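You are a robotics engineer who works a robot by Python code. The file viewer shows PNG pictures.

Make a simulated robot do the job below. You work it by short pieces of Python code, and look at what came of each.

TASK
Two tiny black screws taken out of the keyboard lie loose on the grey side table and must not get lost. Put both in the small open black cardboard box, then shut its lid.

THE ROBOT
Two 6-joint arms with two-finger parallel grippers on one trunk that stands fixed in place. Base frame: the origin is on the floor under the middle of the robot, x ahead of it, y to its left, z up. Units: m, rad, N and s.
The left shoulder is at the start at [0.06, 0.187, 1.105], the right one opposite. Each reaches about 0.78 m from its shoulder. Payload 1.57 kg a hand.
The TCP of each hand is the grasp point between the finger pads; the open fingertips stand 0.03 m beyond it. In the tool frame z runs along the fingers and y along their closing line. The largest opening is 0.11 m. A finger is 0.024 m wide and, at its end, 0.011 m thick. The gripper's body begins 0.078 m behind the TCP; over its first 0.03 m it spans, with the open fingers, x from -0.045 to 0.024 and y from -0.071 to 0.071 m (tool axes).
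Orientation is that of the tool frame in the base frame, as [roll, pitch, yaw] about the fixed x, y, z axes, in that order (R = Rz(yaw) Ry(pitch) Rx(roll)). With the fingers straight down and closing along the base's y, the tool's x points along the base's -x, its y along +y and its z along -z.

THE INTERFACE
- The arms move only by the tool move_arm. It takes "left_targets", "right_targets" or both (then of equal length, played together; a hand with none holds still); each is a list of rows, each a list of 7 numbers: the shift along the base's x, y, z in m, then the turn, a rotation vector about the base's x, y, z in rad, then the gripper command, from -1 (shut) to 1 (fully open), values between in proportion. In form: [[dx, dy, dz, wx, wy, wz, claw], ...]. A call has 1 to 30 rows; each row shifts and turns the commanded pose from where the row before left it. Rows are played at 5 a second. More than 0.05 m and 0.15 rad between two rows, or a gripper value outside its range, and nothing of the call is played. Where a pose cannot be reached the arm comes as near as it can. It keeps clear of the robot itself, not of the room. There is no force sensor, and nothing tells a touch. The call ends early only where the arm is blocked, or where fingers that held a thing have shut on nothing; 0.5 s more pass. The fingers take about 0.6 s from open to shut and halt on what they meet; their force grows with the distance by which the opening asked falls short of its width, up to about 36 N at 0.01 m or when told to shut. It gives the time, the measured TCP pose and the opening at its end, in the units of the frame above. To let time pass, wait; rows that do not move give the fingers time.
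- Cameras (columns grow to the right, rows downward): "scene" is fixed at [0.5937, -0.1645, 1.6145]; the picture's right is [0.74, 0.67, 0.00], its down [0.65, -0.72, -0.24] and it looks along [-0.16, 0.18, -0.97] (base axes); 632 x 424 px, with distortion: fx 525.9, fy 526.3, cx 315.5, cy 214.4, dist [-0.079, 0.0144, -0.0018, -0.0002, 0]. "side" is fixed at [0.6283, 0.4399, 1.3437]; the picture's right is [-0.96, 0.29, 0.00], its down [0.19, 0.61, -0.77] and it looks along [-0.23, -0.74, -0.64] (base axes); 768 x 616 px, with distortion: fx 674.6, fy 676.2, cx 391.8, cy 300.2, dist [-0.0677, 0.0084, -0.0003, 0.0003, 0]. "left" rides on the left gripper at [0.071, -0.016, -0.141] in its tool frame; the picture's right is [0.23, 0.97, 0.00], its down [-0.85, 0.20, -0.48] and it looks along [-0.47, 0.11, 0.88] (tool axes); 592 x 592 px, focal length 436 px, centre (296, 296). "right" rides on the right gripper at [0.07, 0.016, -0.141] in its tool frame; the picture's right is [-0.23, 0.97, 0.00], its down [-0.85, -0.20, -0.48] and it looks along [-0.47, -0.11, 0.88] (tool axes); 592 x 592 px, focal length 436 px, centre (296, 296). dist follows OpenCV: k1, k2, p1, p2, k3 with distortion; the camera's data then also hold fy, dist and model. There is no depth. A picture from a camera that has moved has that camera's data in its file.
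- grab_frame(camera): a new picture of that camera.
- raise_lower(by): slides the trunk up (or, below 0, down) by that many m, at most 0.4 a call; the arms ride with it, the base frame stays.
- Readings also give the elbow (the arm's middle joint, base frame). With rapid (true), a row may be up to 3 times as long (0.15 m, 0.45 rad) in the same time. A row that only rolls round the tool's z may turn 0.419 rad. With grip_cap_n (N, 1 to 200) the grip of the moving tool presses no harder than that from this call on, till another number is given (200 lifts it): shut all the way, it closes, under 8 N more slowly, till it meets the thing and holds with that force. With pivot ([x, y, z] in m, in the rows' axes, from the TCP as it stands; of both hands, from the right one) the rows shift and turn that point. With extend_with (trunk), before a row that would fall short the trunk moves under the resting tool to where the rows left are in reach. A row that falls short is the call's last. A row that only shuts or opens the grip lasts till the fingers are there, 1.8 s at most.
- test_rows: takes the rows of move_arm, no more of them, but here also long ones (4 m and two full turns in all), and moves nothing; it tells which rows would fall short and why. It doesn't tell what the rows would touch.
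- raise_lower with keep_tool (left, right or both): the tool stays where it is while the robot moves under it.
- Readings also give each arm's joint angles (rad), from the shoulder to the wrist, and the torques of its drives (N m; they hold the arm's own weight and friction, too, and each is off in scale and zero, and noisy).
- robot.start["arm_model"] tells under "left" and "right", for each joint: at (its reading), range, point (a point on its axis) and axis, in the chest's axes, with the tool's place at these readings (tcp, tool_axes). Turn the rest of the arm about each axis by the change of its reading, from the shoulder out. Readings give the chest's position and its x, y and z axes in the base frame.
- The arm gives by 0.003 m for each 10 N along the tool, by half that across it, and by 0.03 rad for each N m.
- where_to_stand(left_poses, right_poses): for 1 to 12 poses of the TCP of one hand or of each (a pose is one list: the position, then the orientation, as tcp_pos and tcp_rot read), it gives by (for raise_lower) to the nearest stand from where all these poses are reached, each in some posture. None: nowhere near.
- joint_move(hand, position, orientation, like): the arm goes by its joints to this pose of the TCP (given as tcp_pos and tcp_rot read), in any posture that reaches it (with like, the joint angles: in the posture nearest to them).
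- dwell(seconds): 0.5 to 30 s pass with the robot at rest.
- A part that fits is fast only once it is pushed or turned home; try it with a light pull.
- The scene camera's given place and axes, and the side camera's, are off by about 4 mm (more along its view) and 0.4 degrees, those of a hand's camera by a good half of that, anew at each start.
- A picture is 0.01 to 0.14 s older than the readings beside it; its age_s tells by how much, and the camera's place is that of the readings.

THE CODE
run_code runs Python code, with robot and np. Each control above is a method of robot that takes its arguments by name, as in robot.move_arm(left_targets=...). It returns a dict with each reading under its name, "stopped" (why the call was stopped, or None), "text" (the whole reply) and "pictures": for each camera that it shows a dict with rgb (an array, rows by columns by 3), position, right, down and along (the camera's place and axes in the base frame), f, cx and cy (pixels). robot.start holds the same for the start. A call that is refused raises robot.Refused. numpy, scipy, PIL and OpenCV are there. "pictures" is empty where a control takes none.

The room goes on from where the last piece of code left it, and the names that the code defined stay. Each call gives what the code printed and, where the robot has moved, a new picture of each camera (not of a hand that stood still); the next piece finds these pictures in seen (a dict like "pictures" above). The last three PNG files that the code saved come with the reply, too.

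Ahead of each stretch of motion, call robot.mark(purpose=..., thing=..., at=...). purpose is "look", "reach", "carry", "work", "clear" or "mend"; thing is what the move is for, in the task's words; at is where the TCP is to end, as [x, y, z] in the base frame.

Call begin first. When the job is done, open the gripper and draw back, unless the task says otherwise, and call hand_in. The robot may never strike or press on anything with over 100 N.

Request:
begin()

```text
The code runs in /workdir/runs/start0.
clock: 0.0
left_tcp_pos: [0.4398, 0.0828, 0.9721]
left_tcp_rot: [-3.142, -0.002, 3.141]
left_gripper_width: 0.1097
left_joint angles: [-0.267, 0.513, 0.0, 1.688, 0.002, 0.941, 0.267]
left_joint torques: [0.12, -10.34, -0.66, -4.29, 0.04, 0.08, -0.02]
left_elbow: [0.2236, 0.143, 1.3403]
right_tcp_pos: [0.4575, -0.3107, 1.0521]
right_tcp_rot: [3.141, -0.002, -3.141]
right_gripper_width: 0.1102
right_joint angles: [0.3, 0.49, 0.0, 1.389, 0.0, 1.262, -0.3]
right_joint torques: [0.85, -11.43, -0.91, -4.11, -0.1, -0.01, 0.14]
right_elbow: [0.2181, -0.236, 1.3392]
trunk travel left (down, up): [-0.633, 0.357]
chest position: [0.0022, -0.0014, 1.1052]
chest axes: [[1.0, 0.0, -0.0015], [0.0, 1.0, 0.0007], [0.0015, -0.0007, 1.0]]
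at 0 s; pictures: scene, right, left, side
```

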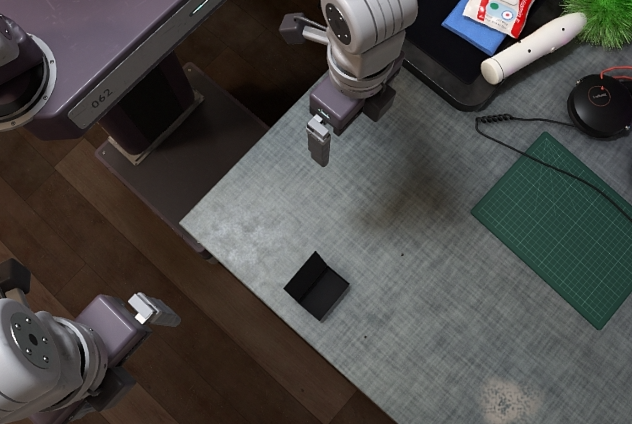

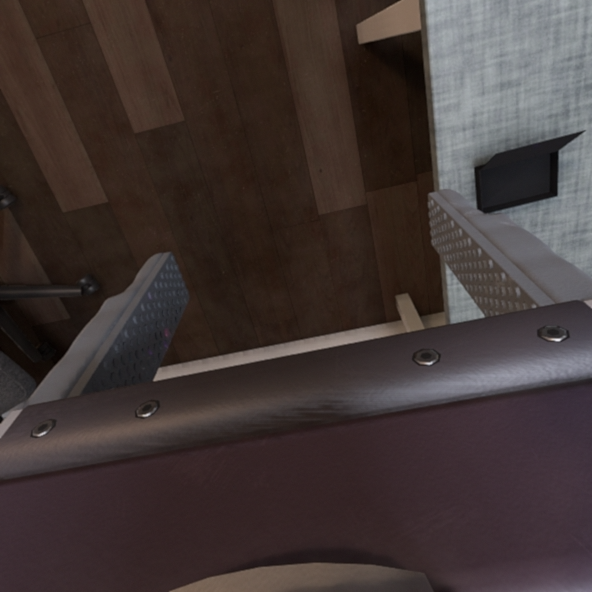

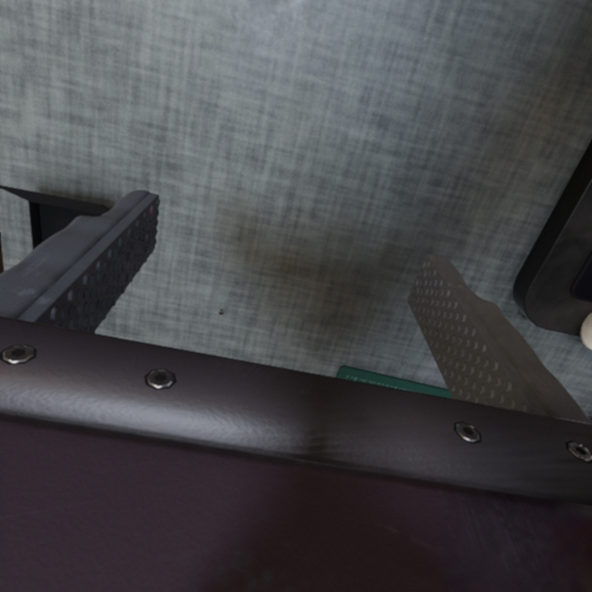

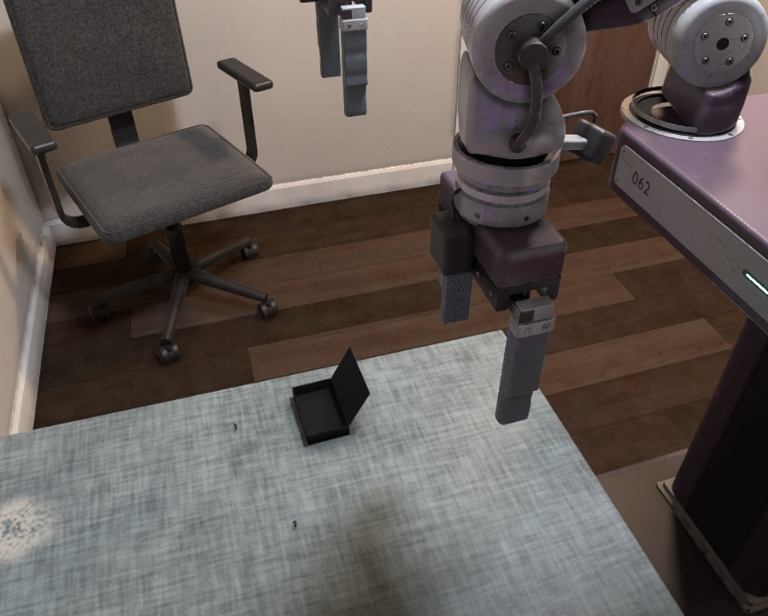

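```python
import cv2, numpy as np
from PIL import Image
S=robot.start
print(S.keys())
for k,p in S['pictures'].items():
    print(k,{a:b for a,b in p.items() if a!='rgb'})
print(S['arm_model'])
def crop(p,c,r,s,name):
    im=p['rgb'] if isinstance(p,dict) else p
    x0=int(c[0]-r);y0=int(c[1]-r)
    I=Image.fromarray(im).crop((x0,y0,x0+2*r,y0+2*r)).resize((2*r*s,2*r*s),Image.BICUBIC)
    I.save(name); return I
P=S['pictures']
crop(P['scene'],(345,290),70,7,'a.png')
crop(P['side'],(300,440),100,5,'b.png')
crop(P['right'],(525,175),65,7,'c.png')
```

```text
dict_keys(['stopped', 'text', 'clock', 'left_tcp_pos', 'left_tcp_rot', 'left_gripper_width', 'left_joint angles', 'left_joint torques', 'left_elbow', 'right_tcp_pos', 'right_tcp_rot', 'right_gripper_width', 'right_joint angles', 'right_joint torques', 'right_elbow', 'trunk travel left (down, up)', 'chest position', 'chest axes', 'pictures', 'arm_model'])
scene {'position': array([ 0.5937, -0.1645,  1.6145]), 'right': array([0.7449, 0.6671, 0.    ]), 'down': array([ 0.6478, -0.7233, -0.2393]), 'along': array([-0.1596,  0.1782, -0.971 ]), 'f': 525.9, 'cx': 315.5, 'cy': 214.4, 'fy': 526.3, 'dist': array([-0.079 ,  0.0144, -0.0018, -0.0002,  0.    ]), 'model': 'radial', 'age_s': 0.121}
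right {'position': array([ 0.3882, -0.2948,  1.1937]), 'right': array([2.270e-01, 9.739e-01, 3.000e-04]), 'down': array([ 0.8562, -0.1998,  0.4764]), 'along': array([ 0.464 , -0.1079, -0.8792]), 'f': 436.2, 'cx': 296.0, 'cy': 296.0, 'age_s': 0.026}
left {'position': array([0.3708, 0.069 , 1.1151]), 'right': array([-0.2252,  0.9743,  0.0012]), 'down': array([0.856 , 0.1974, 0.4778]), 'along': array([ 0.4653,  0.1086, -0.8785]), 'f': 436.2, 'cx': 296.0, 'cy': 296.0, 'age_s': 0.023}
side {'position': array([0.6283, 0.4399, 1.3437]), 'right': array([-0.9556,  0.2947,  0.    ]), 'down': array([ 0.1878,  0.6091, -0.7705]), 'along': array([-0.227 , -0.7363, -0.6374]), 'f': 674.6, 'cx': 391.8, 'cy': 300.2, 'fy': 676.2, 'dist': array([-0.0677,  0.0084, -0.0003,  0.0003,  0.    ]), 'model': 'radial', 'age_s': 0.096}
{'left': {'at': [-0.26738, 0.51278, 0.0, 1.68773, 0.00122, 0.94021, 0.26651], 'range': [[-2.25147, 2.25147], [-0.31416, 2.70526], [0.0, 0.0], [0.03491, 2.56563], [-2.86234, 2.86234], [-0.95993, 2.00713], [-3.00197, 3.00197]], 'point': [[0.0585, 0.188, -0.0997], [0.0584, 0.1881, 0.0003], [0.0988, 0.177, 0.075], [0.2213, 0.1435, 0.2331], [0.303, 0.1212, 0.2129], [0.4363, 0.0846, 0.1125], [0.4365, 0.0845, 0.0425]], 'axis': [[-0.0015, 0.0007, 1.0], [0.2641, 0.9645, -0.0002], [0.0, 0.0, 0.0], [0.2641, 0.9645, -0.0002], [-0.7803, 0.2138, 0.5877], [0.2635, 0.9647, -0.0012], [-0.002, 0.0018, 1.0]], 'slides': [False, False, False, False, False, False, False], 'tcp': [0.4368, 0.0842, -0.1305], 'tool_axes': [[-1.0, 0.0002, -0.002], [0.0002, 1.0, -0.0018], [0.002, -0.0018, -1.0]]}, 'right': {'at': [0.30002, 0.49079, 0.0, 1.38911, 0.0, 1.26135, -0.30002], 'range': [[-2.25147, 2.25147], [-0.31416, 2.70526], [0.0, 0.0], [0.03491, 2.56563], [-2.86234, 2.86234], [-0.95993, 2.00713], [-3.00197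, 3.00197]], 'point': [[0.0585, -0.1867, -0.0995], [0.0584, -0.1867, 0.0005], [0.0969, -0.1985, 0.0762], [0.2148, -0.235, 0.237], [0.2977, -0.2606, 0.2445], [0.4533, -0.3088, 0.1928], [0.4534, -0.3088, 0.1228]], 'axis': [[0.0015, -0.0007, -1.0], [0.2955, 0.9553, -0.0002], [0.0, 0.0, 0.0], [0.2955, 0.9553, -0.0002], [0.9105, -0.2817, -0.3026], [0.2955, 0.9553, -0.0001], [0.002, -0.0008, -1.0]], 'slides': [False, False, False, False, False, False, False], 'tcp': [0.4537, -0.309, -0.0502], 'tool_axes': [[-1.0, -0.0001, -0.002], [-0.0001, 1.0, -0.0008], [0.002, -0.0008, -1.0]]}}
at 0 s; pictures: a.png, b.png, c.png
```

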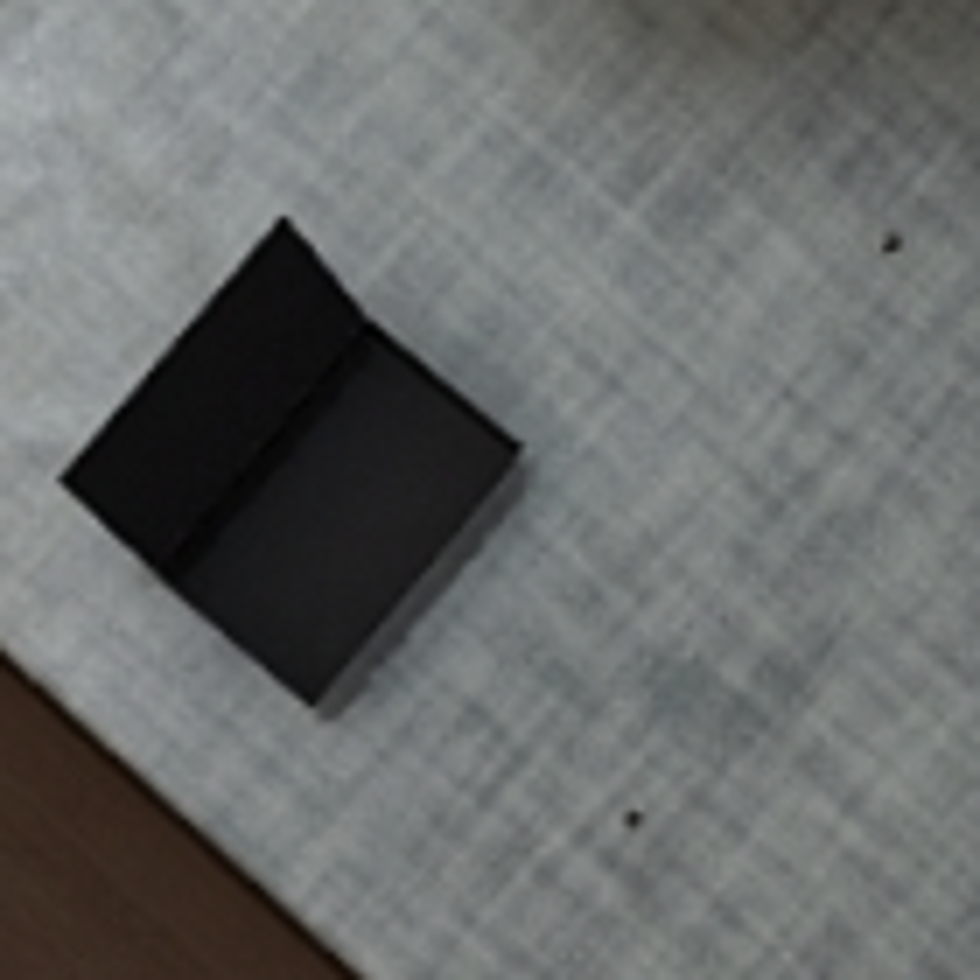

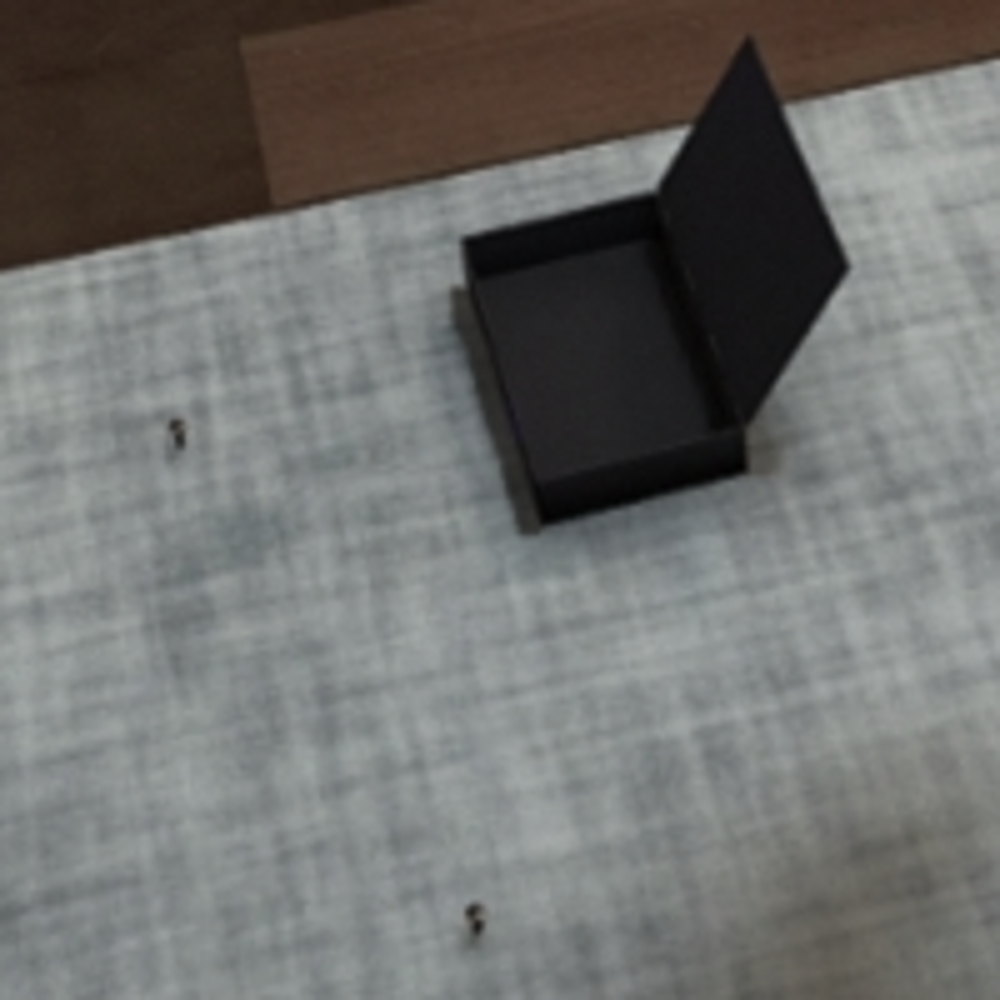

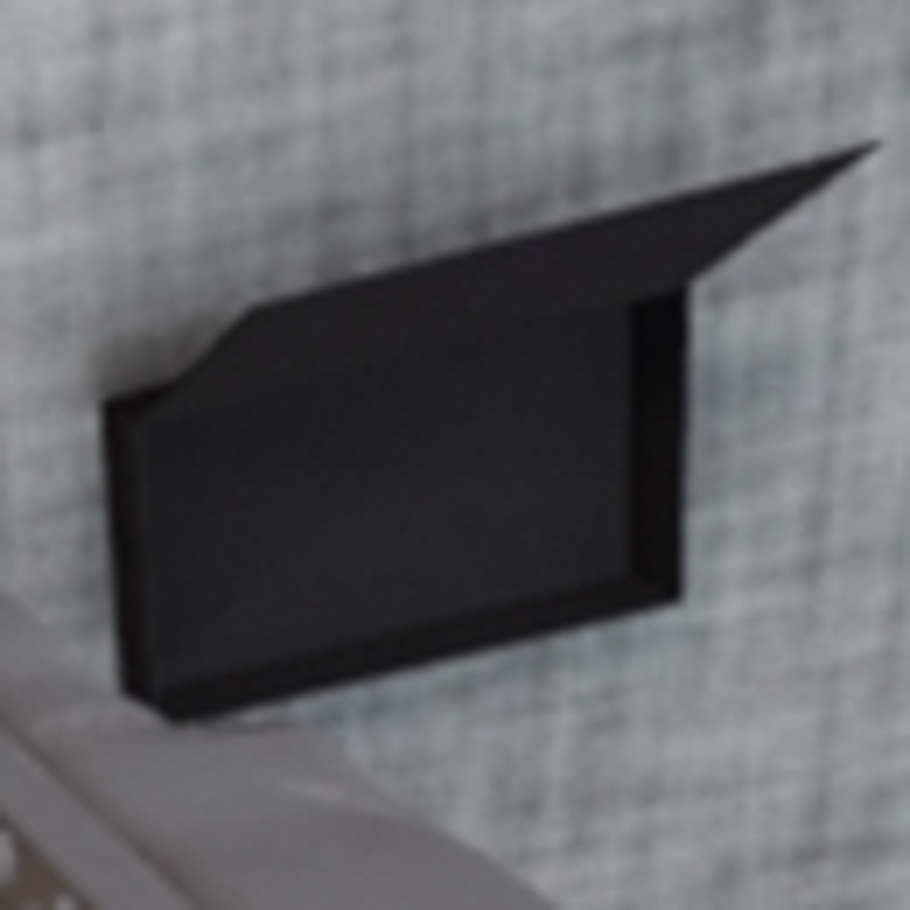

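```python
def ray(p,u,v):
    if 'dist' in p:
        K=np.array([[p['f'],0,p['cx']],[0,p['fy'],p['cy']],[0,0,1.]])
        x,y=cv2.undistortPoints(np.array([[[u,v]]],float),K,np.array(p['dist'],float))[0,0]
    else: x=(u-p['cx'])/p['f'];y=(v-p['cy'])/p['f']
    d=x*p['right']+y*p['down']+p['along']
    return np.array(p['position']),d/np.linalg.norm(d)
def proj(p,X):
    d=np.array(X)-p['position']
    c=np.array([d@p['right'],d@p['down'],d@p['along']])
    if 'dist' in p:
        K=np.array([[p['f'],0,p['cx']],[0,p['fy'],p['cy']],[0,0,1.]])
        return cv2.projectPoints(c[None],np.zeros(3),np.zeros(3),K,np.array(p['dist'],float))[0][0,0]
    return np.array([p['cx']+p['f']*c[0]/c[2],p['cy']+p['f']*c[1]/c[2]])
def tri(obs):
    A=np.zeros((3,3));b=np.zeros(3);R=[]
    for p,uv in obs:
        o,d=ray(p,*uv);M=np.eye(3)-np.outer(d,d);A+=M;b+=M@o;R.append((o,M))
    X=np.linalg.solve(A,b)
    return X.round(4),[round(float(np.linalg.norm(M@(X-o))),4) for o,M in R]
def onz(p,uv,z):
    o,d=ray(p,*uv);return (o+d*(z-o[2])/d[2]).round(4)
sc=lambda x,y:(275+x/7-.5,220+y/7-.5)
sd=lambda x,y:(200+x/5-.5,340+y/5-.5)
rt=lambda x,y:(460+x/7-.5,110+y/7-.5)
np.set_printoptions(suppress=True,precision=4)
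pts={'A':[(P['scene'],sc(891,243)),(P['side'],sd(475,918))],
'B':[(P['scene'],sc(633,819)),(P['side'],sd(177,433))],
'lidL':[(P['scene'],sc(284,214)),(P['side'],sd(851,266)),(P['right'],rt(884,140))],
'lidR':[(P['scene'],sc(59,480)),(P['side'],sd(750,33)),(P['right'],rt(252,305))],
'hingeL':[(P['scene'],sc(366,319)),(P['side'],sd(746,428)),(P['right'],rt(690,283))],
'hingeR':[(P['scene'],sc(165,577)),(P['side'],sd(658,192)),(P['right'],rt(140,415))],
'frontL':[(P['scene'],sc(524,446)),(P['side'],sd(538,484)),(P['right'],rt(683,600))],
'frontR':[(P['scene'],sc(314,709)),(P['side'],sd(461,238)),(P['right'],rt(170,724))],
}
for k,o in pts.items(): print(k,tri(o), tri(o[:2]))
print(tri(pts['A']+[(P['left'],(221,312))]))
crop(P['left'],(221,312),20,20,'a.png')
crop(P['side'],(295,523),15,25,'b.png')
crop(P['side'],(235,427),15,25,'c.png')
```

```text
A (array([0.6077, 0.0439, 0.7296]), [0.0031, 0.0031]) (array([0.6077, 0.0439, 0.7296]), [0.0031, 0.0031])
B (array([ 0.6502, -0.1022,  0.7303]), [0.0031, 0.0031]) (array([ 0.6502, -0.1022,  0.7303]), [0.0031, 0.0031])
lidL (array([ 0.4986, -0.0575,  0.7858]), [0.0026, 0.0021, 0.0007]) (array([ 0.4985, -0.0569,  0.7866]), [0.0023, 0.0023])
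lidR (array([ 0.5013, -0.136 ,  0.7867]), [0.0024, 0.0024, 0.0003]) (array([ 0.5014, -0.1357,  0.7873]), [0.0024, 0.0024])
hingeL (array([ 0.5248, -0.057 ,  0.7403]), [0.0025, 0.0021, 0.0004]) (array([ 0.5247, -0.0568,  0.7405]), [0.0023, 0.0023])
hingeR (array([ 0.5278, -0.1345,  0.7406]), [0.0006, 0.0017, 0.0016]) (array([ 0.5287, -0.1341,  0.7421]), [0.0008, 0.0008])
frontL (array([ 0.5732, -0.055 ,  0.7395]), [0.0028, 0.003, 0.0005]) (array([ 0.5733, -0.0545,  0.7407]), [0.0028, 0.0028])
frontR (array([ 0.5758, -0.1329,  0.7415]), [0.0015, 0.0031, 0.0019]) (array([ 0.5766, -0.1336,  0.7415]), [0.0022, 0.0022])
(array([0.6082, 0.0448, 0.7315]), [0.0038, 0.0028, 0.0015])
at 0 s; pictures: a.png, b.png, c.png
```

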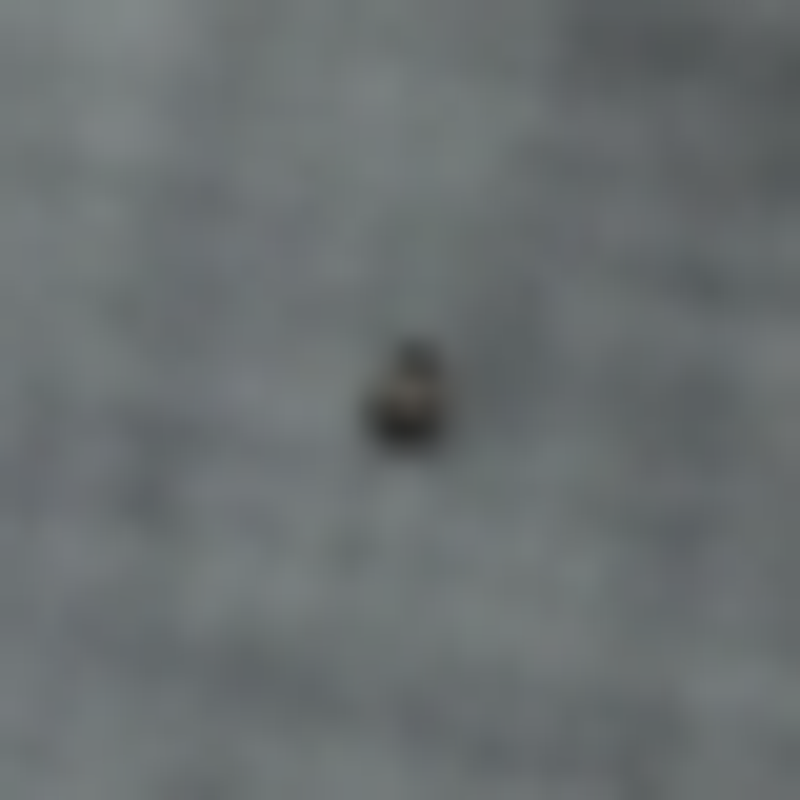

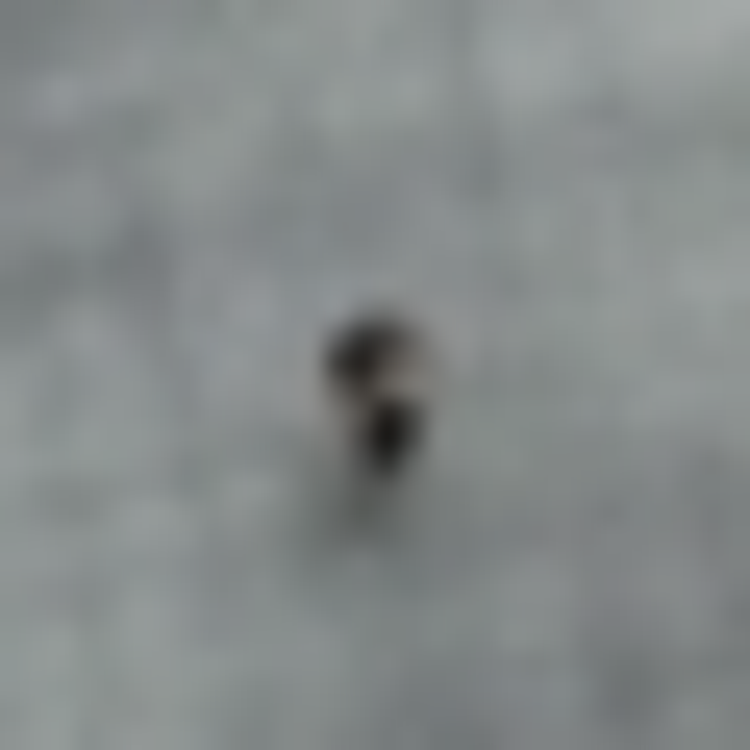

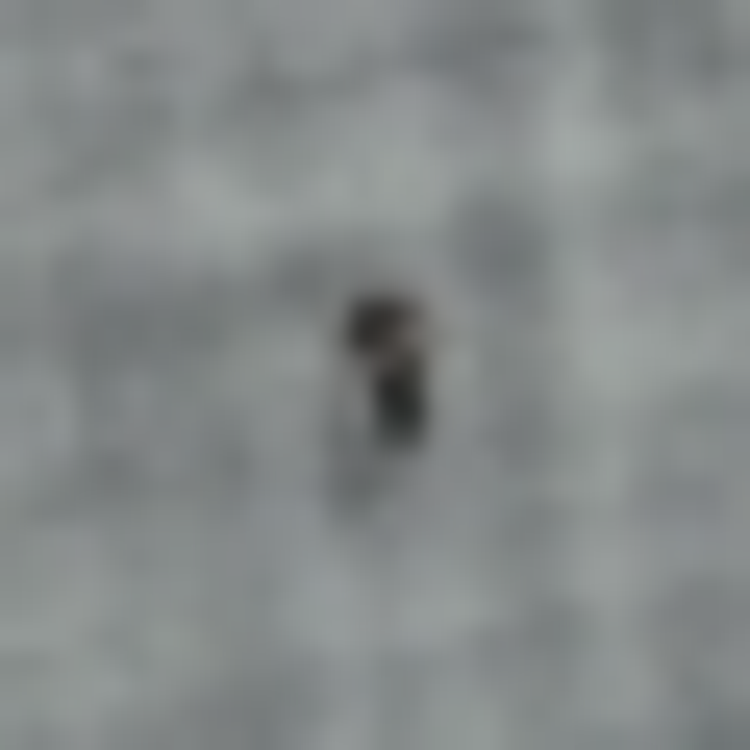

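```python
from scipy.spatial.transform import Rotation as Rot
D=[np.pi,0,np.pi]
poses=[[0.608,0.045,0.755]+D,[0.65,-0.102,0.755]+D,[0.65,-0.102,0.82]+D,[0.552,-0.095,0.76]+D,[0.47,-0.095,0.80]+D,[0.47,-0.095,0.85]+D]
print(robot.where_to_stand(left_poses=poses)['text'])
print(robot.test_rows(left_targets=[[0.168,-0.038,-0.17,0,0,0,-0.5],[0,0,-0.047,0,0,0,-0.5],[0,0,0.05,0,0,0,-0.5],[-0.056,-0.14,0,0,0,0,-0.5],[0.098,-0.007,0,0,0,0,-0.5],[0,0,-0.05,0,0,0,-0.5]])['text'])
Image.fromarray(P['scene']['rgb']).resize((1264,848),Image.BICUBIC).save('a.png')
crop(P['left'],(130,230),60,8,'b.png')
crop(P['left'],(440,290),60,8,'c.png')
```

```text
by: None
left hand would fall short: row 1, 2, 3, 4, 5, 6 (row 1: the arm is stretched; short by 0.032 m and 0.0 rad; no clear posture reaches the last pose from here; with extend_with the robot looks for a place from which the rows are in reach)
at 0 s; pictures: scene, side, a.png, b.png, c.png
```

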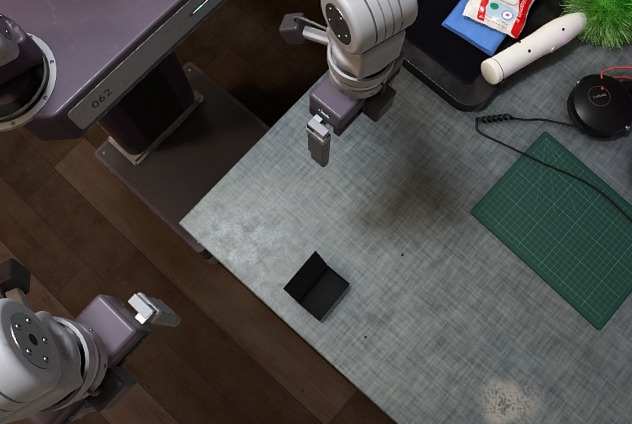

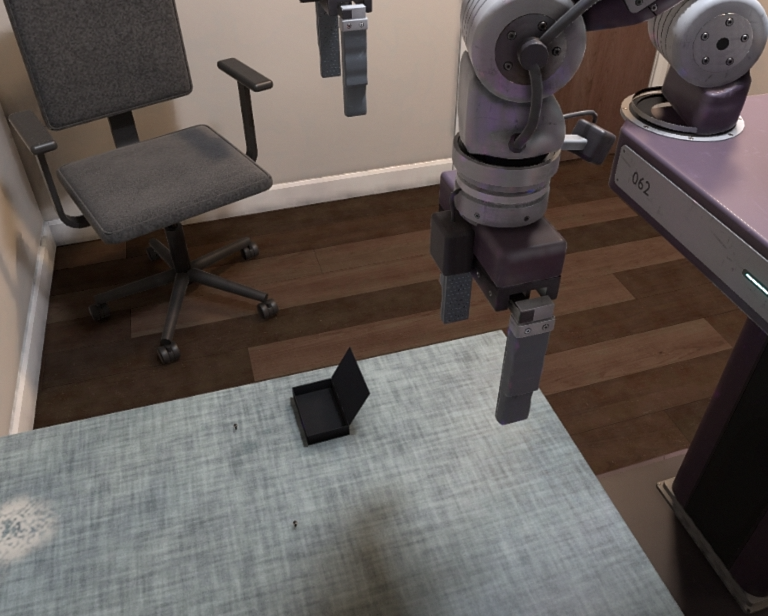

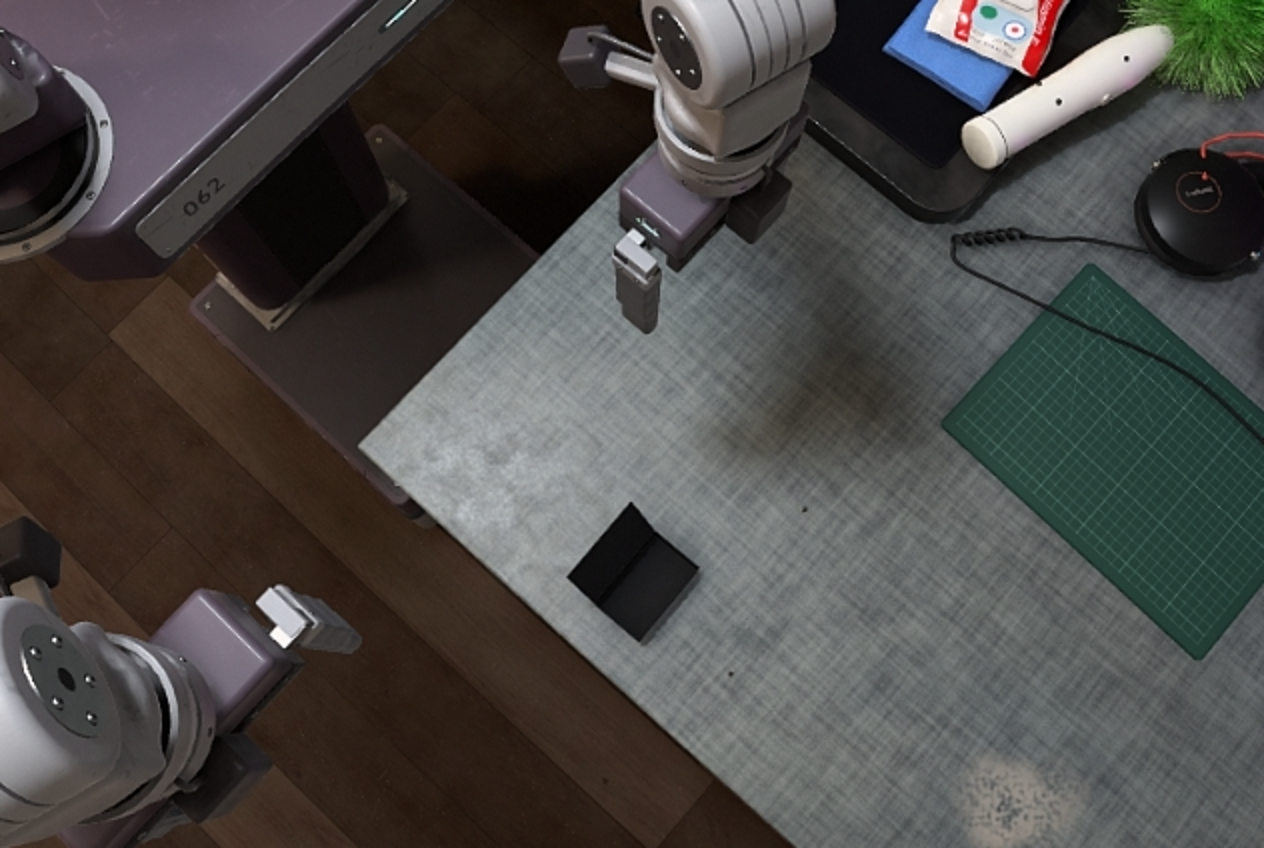

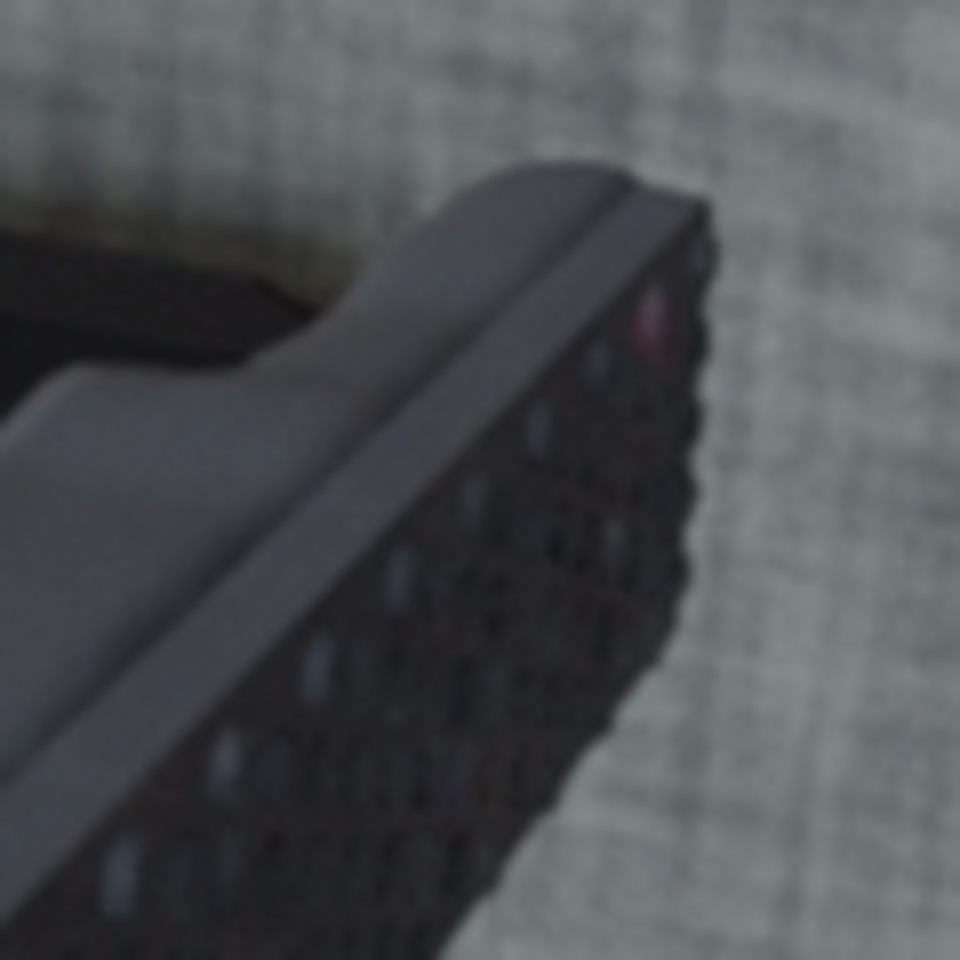

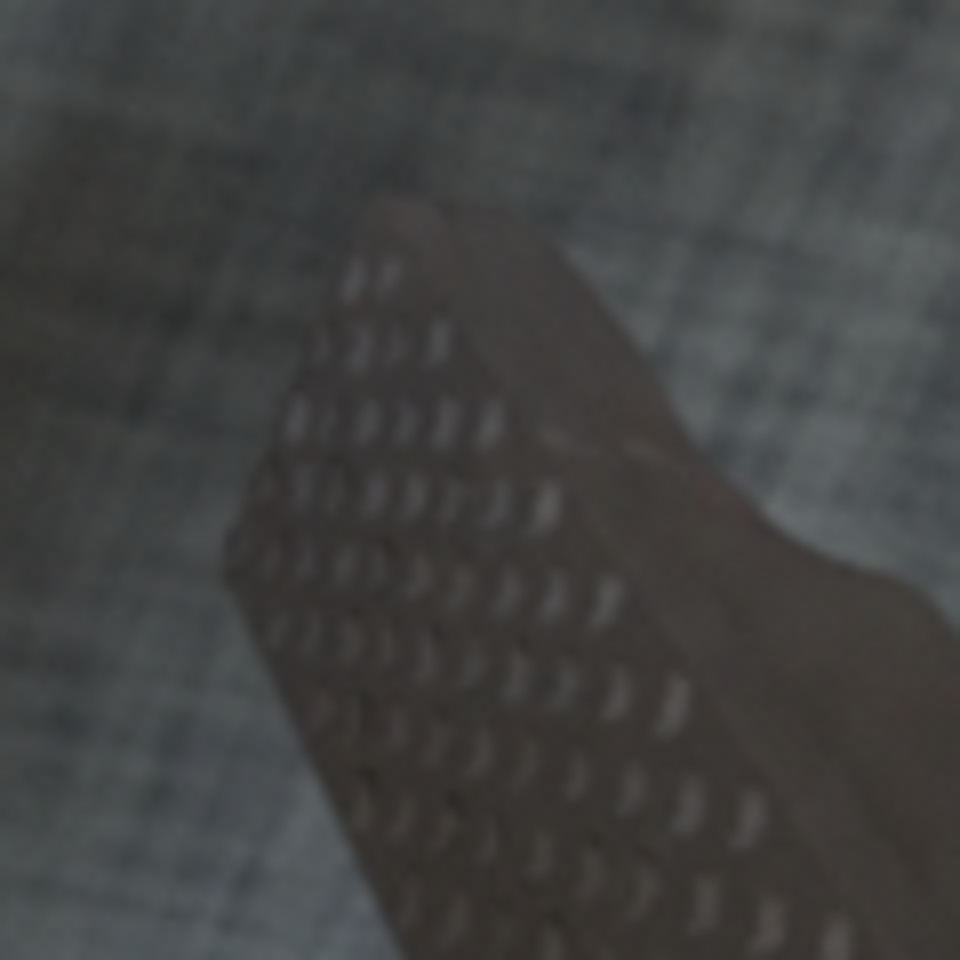

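```python
def Rof(r,h): return Rot.from_euler('xyz',r[h+'_tcp_rot']).as_matrix()
def camtool(r,p,h):
    R=Rof(r,h);t=np.array(r[h+'_tcp_pos'])
    q=dict(p);q['position']=R.T@(p['position']-t)
    for k in('right','down','along'):q[k]=R.T@p[k]
    return q
for h in('left','right'):
    q=camtool(S,P[h],h);print(h,q['position'],q['right'],q['down'],q['along'])
    for y in(-.055,.055):
        for x in(.012,0,-.012): print(x,y,proj(q,[x,y,.03]))
R0=Rot.from_euler('xyz',D)
def lean(t,yaw=0): return Rot.from_euler('z',yaw,degrees=True)*Rot.from_euler('y',-t,degrees=True)*R0
print(lean(16).as_matrix())
for t in (14,16,18):
    w=np.radians(-t)
    print(t,robot.test_rows(left_targets=[[0.165,-0.038,-0.17,0,w,0,-0.5],[0,0,-0.047,0,0,0,-0.5],[0,0,0.05,0,0,0,-0.5],[-0.056,-0.14,0,0,0,0,-0.5],[0,0,-0.045,0,0,0,-0.5]])['text'])
for t in (18,20,22):
    w=np.radians(-t)
    print(t,robot.test_rows(right_targets=[[0.19,0.209,-0.25,0,w,0,-0.5],[0,0,-0.047,0,0,0,-0.5],[0,0,0.05,0,0,0,-0.5],[-0.1,0,0,0,0,0,-0.5],[0,0,-0.045,0,0,0,-0.5]])['text'])
crop(P['right'],(150,290),60,8,'b.png')
crop(P['right'],(460,230),60,8,'c.png')
crop(P['side'],(490,350),90,5,'a.png')
```

```text
left [ 0.0693 -0.0138 -0.1429] [ 0.2258  0.9742 -0.0004] [-0.8549  0.1981 -0.4794] [-0.467   0.1085  0.8776]
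0.012 -0.055 [162.7591 190.5139]
0 -0.055 [160.3361 218.7235]
-0.012 -0.055 [158.0597 245.2259]
0.012 0.055 [422.7215 248.4118]
0 0.055 [412.8433 273.1692]
-0.012 0.055 [403.5266 296.519 ]
right [ 0.0696  0.016  -0.1415] [-0.2276  0.9738 -0.0002] [-0.8551 -0.2    -0.4782] [-0.4657 -0.1087  0.8782]
0.012 -0.055 [163.8221 252.277 ]
0 -0.055 [173.9426 277.0314]
-0.012 -0.055 [183.4868 300.3762]
0.012 0.055 [424.5446 193.8271]
0 0.055 [427.1903 222.0649]
-0.012 0.055 [429.6756 248.5906]
[[-0.9613  0.      0.2756]
 [ 0.      1.      0.    ]
 [-0.2756  0.     -0.9613]]
14 every row is in reach
16 every row is in reach
18 every row is in reach
18 every row is in reach
20 every row is in reach
22 every row is in reach
at 0 s; pictures: scene, side, b.png, c.png, a.png
```

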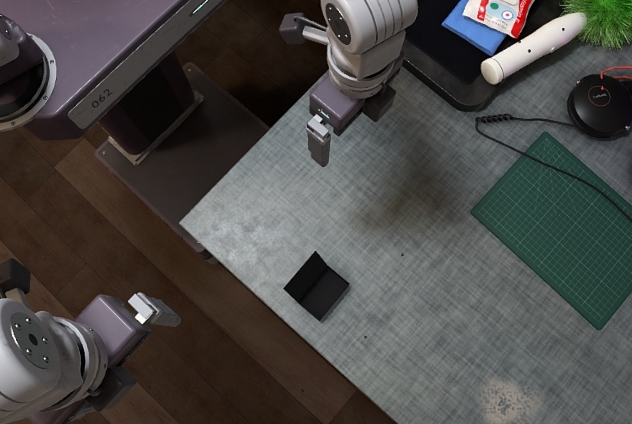

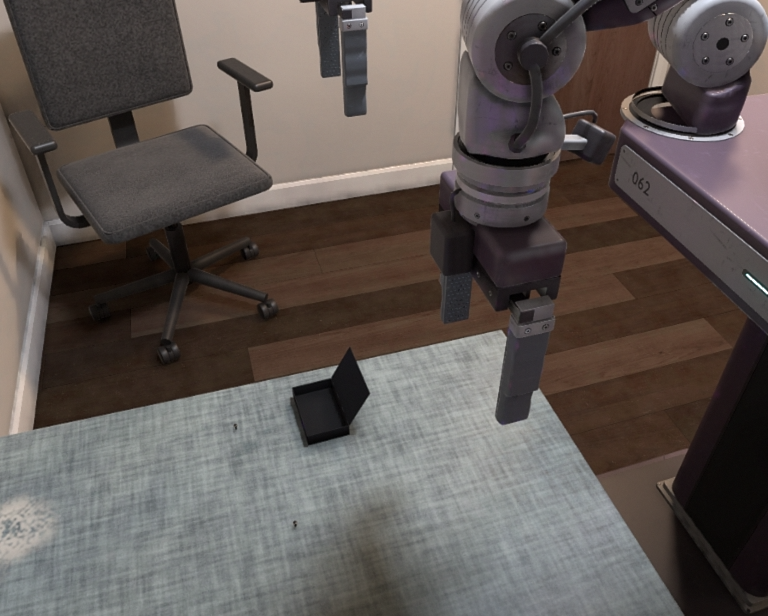

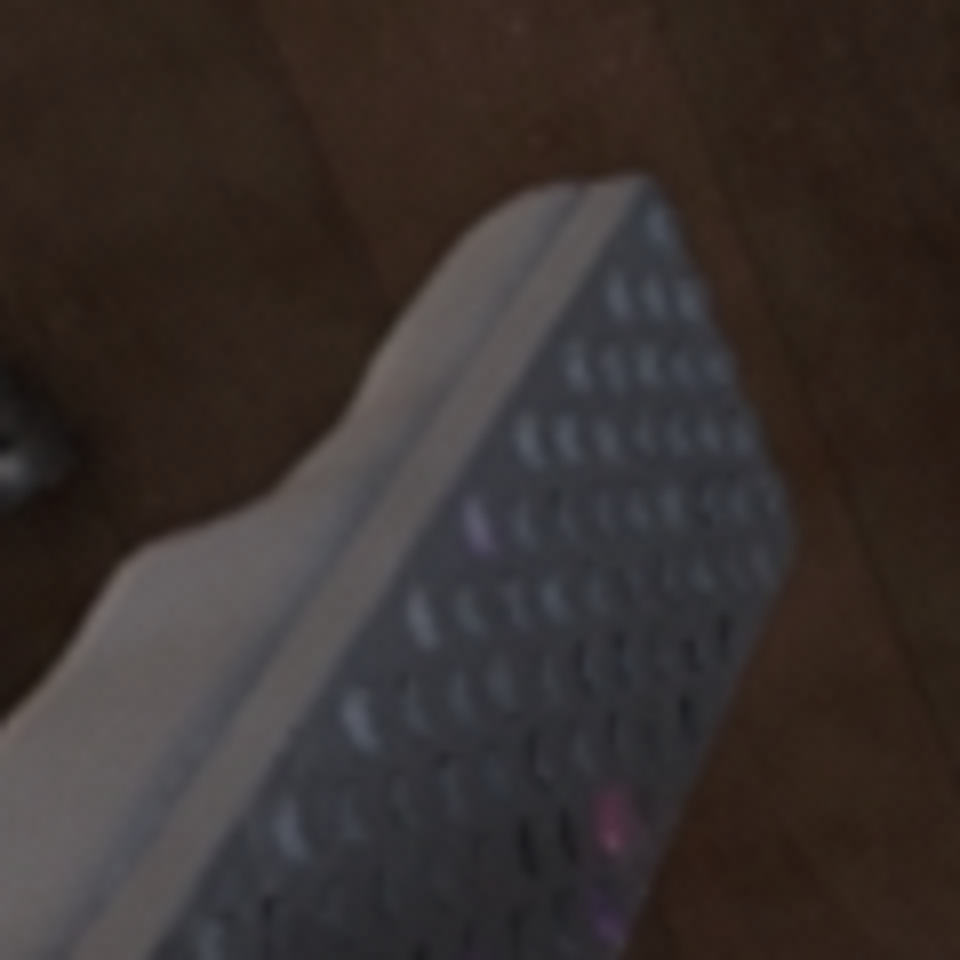

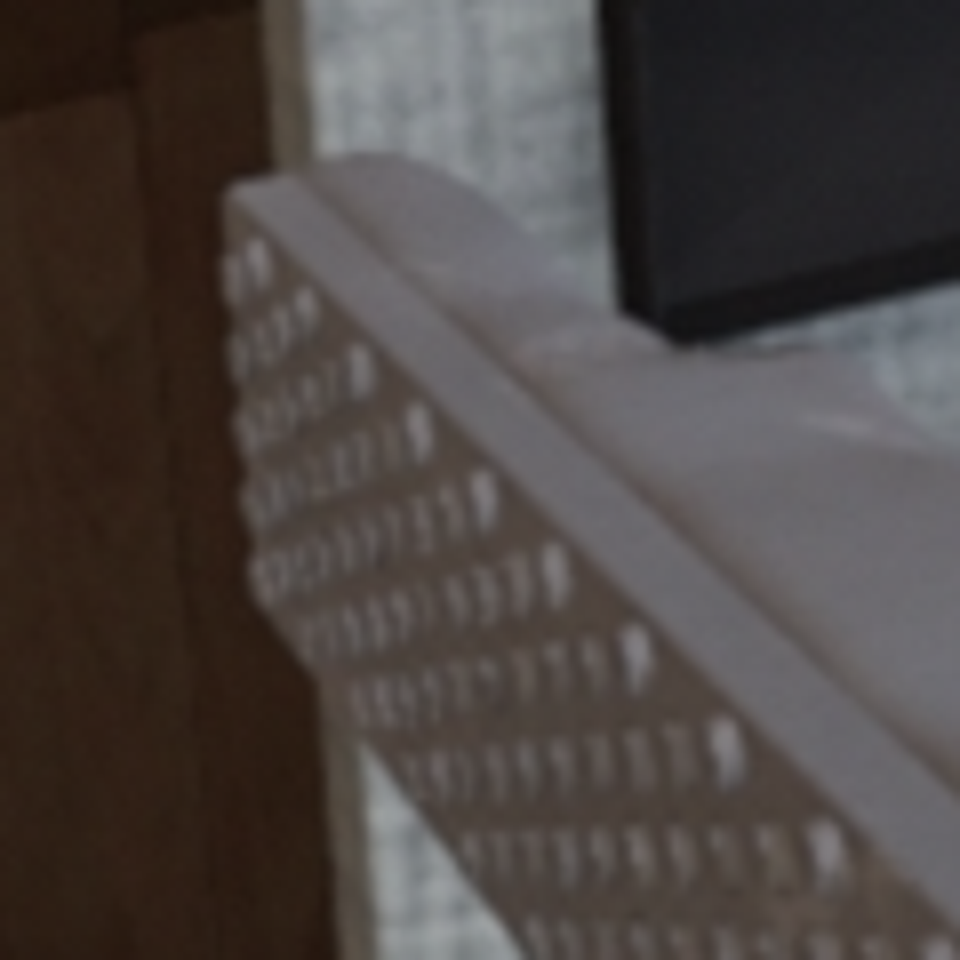

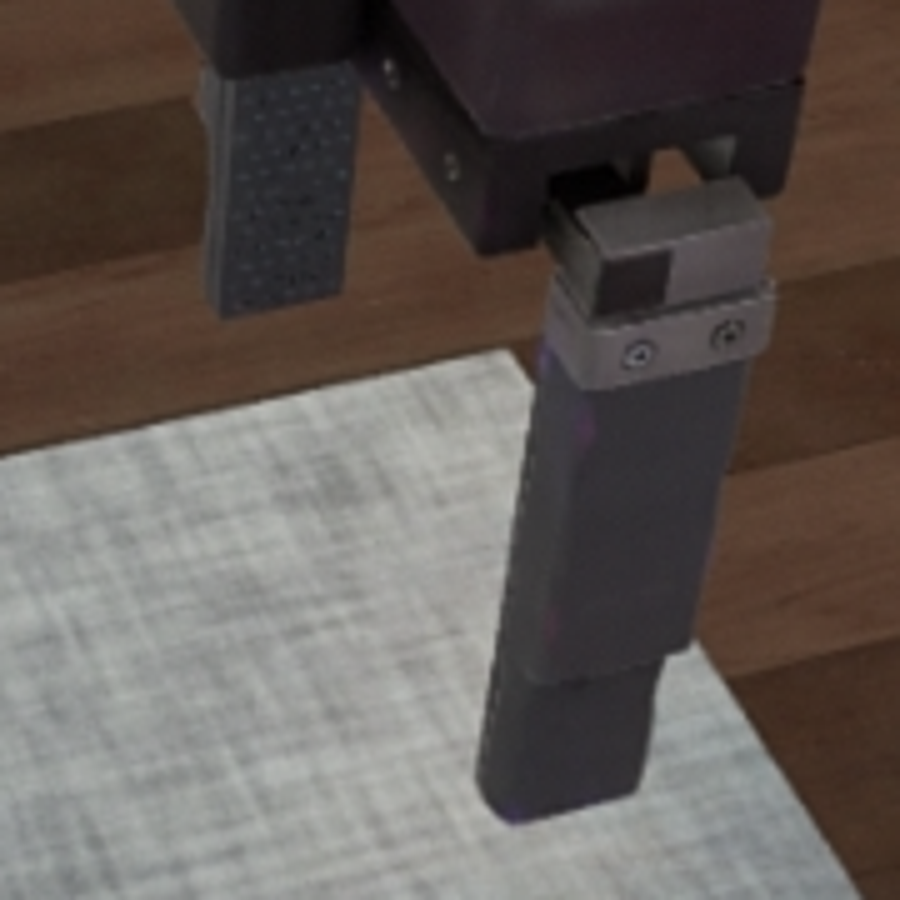

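```python
cmd={h:dict(p=np.array(S[h+'_tcp_pos'],float),R=Rot.from_euler('xyz',S[h+'_tcp_rot']),c=1.0) for h in('left','right')}
claw=lambda w:2*w/0.11-1
def plan(h,way,R=None,c=None,n=None,speed=0.14,cspan=(0,1)):
    """smooth Bezier path from the commanded pose via control points to the last one"""
    st=cmd[h];pts=np.array([st['p']]+[np.array(w,float) for w in way])
    u=np.linspace(0,1,400)[:,None];cur=[np.tile(q,(400,1)) for q in pts]
    while len(cur)>1:cur=[(1-u)*a+u*b for a,b in zip(cur[:-1],cur[1:])]
    C=cur[0];L=np.r_[0,np.cumsum(np.linalg.norm(np.diff(C,axis=0),axis=1))]+np.linspace(0,1e-9,400)
    R=st['R'] if R is None else R;c=st['c'] if c is None else c
    w=(R*st['R'].inv()).as_rotvec()
    if n is None:n=int(max(2,np.ceil(L[-1]/speed*5),np.ceil(np.linalg.norm(w)/0.08)))
    t=np.linspace(0,1,n+1);s=t*t*(3-2*t)
    X=np.stack([np.interp(s*L[-1],L,C[:,i]) for i in range(3)],1)
    cs=np.clip((t-cspan[0])/(cspan[1]-cspan[0]),0,1)
    rows=[[*map(float,X[i+1]-X[i]),*map(float,w*(s[i+1]-s[i])),float(st['c']+(c-st['c'])*cs[i+1])] for i in range(n)]
    return rows,dict(p=pts[-1],R=R,c=c)
log=[]
def show(r,hs):
    print('stopped',r['stopped'],'t',r['clock'],'chest',r['chest position'])
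    for h in hs: print(h,r[h+'_tcp_pos'],r[h+'_tcp_rot'],r[h+'_gripper_width'],'cmd',cmd[h]['p'],'tq',r[h+'_joint torques'])
def play(**pl):
    r=robot.move_arm(**{h+'_targets':v[0] for h,v in pl.items()})
    for h,v in pl.items():cmd[h]=v[1]
    log.append(r);show(r,pl.keys());return r
G=np.array([0.006,0,0.027])   # pinch point on the pads, tool frame
A=np.array([0.608,0.045,0.731])
RL=lean(15)
tgt=A-RL.apply(G)+[0,0,0.045]
robot.mark(purpose='reach',thing='first black screw',at=list(map(float,A-RL.apply(G))))
r1=play(left=plan('left',[tgt+[-0.03,0.005,0.07],tgt],RL,claw(0.024)))
print(r1['pictures'].keys())
```

```text
stopped None t 3.0 chest [0.0027, -0.0016, 1.1052]
left [0.606, 0.0462, 0.8052] [3.139, 0.262, -3.138] 0.0239 cmd [0.6068 0.045  0.8036] tq [0.28, -15.37, -0.42, -4.29, -0.07, -0.34, 0.01]
dict_keys([])
at 3 s; pictures: scene, left, side
```

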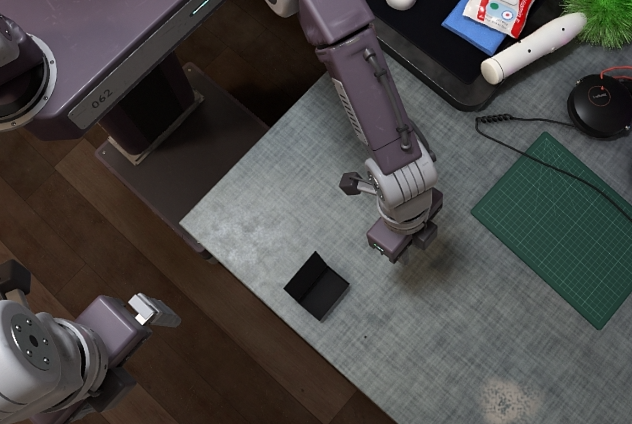

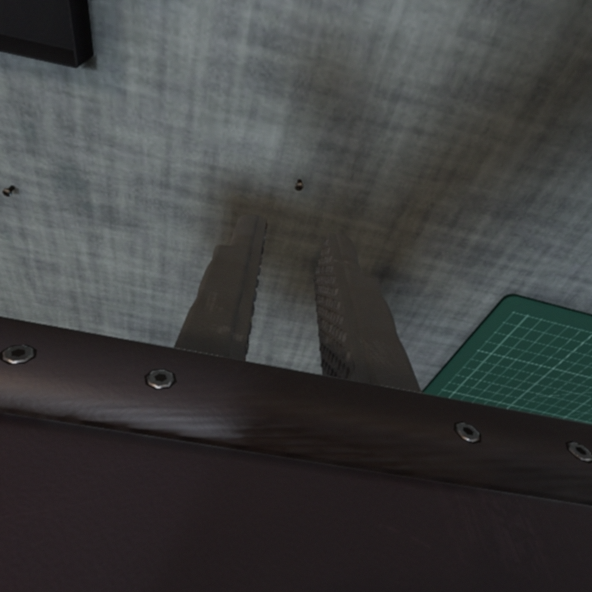

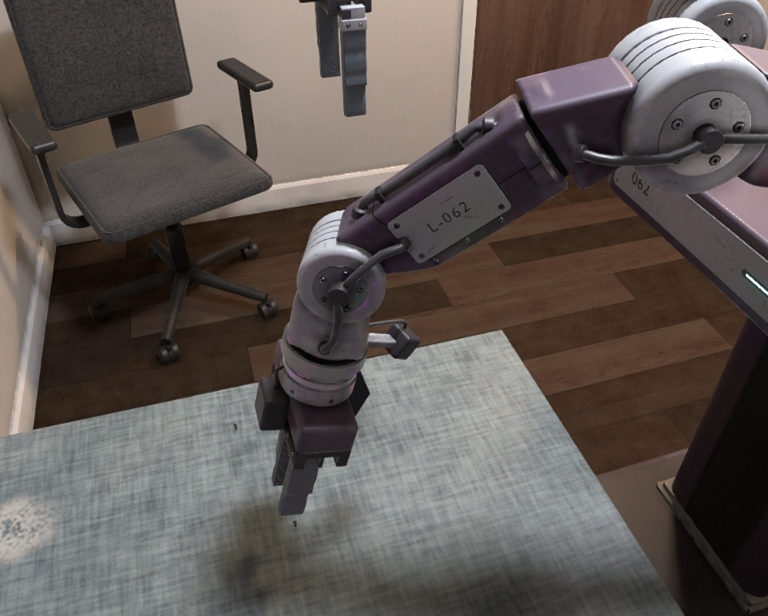

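```python
def avg(cam,n=6):
    rs=[robot.grab_frame(camera=cam) for _ in range(n)]
    ps=[r['pictures'][cam] for r in rs]
    p=dict(ps[-1]);p['f32']=np.mean([q['rgb'].astype(np.float32) for q in ps],0);p['rgb']=p['f32'].round().astype(np.uint8)
    p['r']={k:v for k,v in rs[-1].items() if k!='pictures'}
    return p
def ecrop(p,c,r,s,name,marks=()):
    im=p.get('f32',p['rgb']).astype(np.float32)
    x0=int(c[0]-r);y0=int(c[1]-r)
    im=np.pad(im,((100,100),(100,100),(0,0)),mode='edge')
    I=im[y0+100:y0+100+2*r,x0+100:x0+100+2*r]
    lo,hi=np.percentile(I,[0.05,99.8]);I=np.clip((I-lo)/(hi-lo),0,1)**0.8*255
    I=np.clip(cv2.resize(I,None,fx=s,fy=s,interpolation=cv2.INTER_CUBIC),0,255).astype(np.uint8)
    for m in marks: cv2.drawMarker(I,(int((m[0]-x0+.5)*s),int((m[1]-y0+.5)*s)),(255,0,0),cv2.MARKER_CROSS,10,1)
    Image.fromarray(I).save(name);print(name,'origin',x0,y0,'scale',s)
L1=avg('left');SD1=avg('side')
print(L1['r'],{k:L1[k] for k in('position','right','down','along')})
ecrop(L1,(296,230),60,8,'a.png')
ecrop(L1,(299,185),15,25,'b.png')
ecrop(SD1,(293,505),35,14,'c.png')
```

```text
{'stopped': None, 'text': 'taken', 'taken': ''} {'position': array([0.5015, 0.0308, 0.9253]), 'right': array([-0.2221,  0.9733, -0.0583]), 'down': array([0.7011, 0.2009, 0.6842]), 'along': array([ 0.6776,  0.1112, -0.727 ])}
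a.png origin 236 170 scale 8
b.png origin 284 170 scale 25
c.png origin 258 470 scale 14
at 3 s; pictures: a.png, b.png, c.png
```

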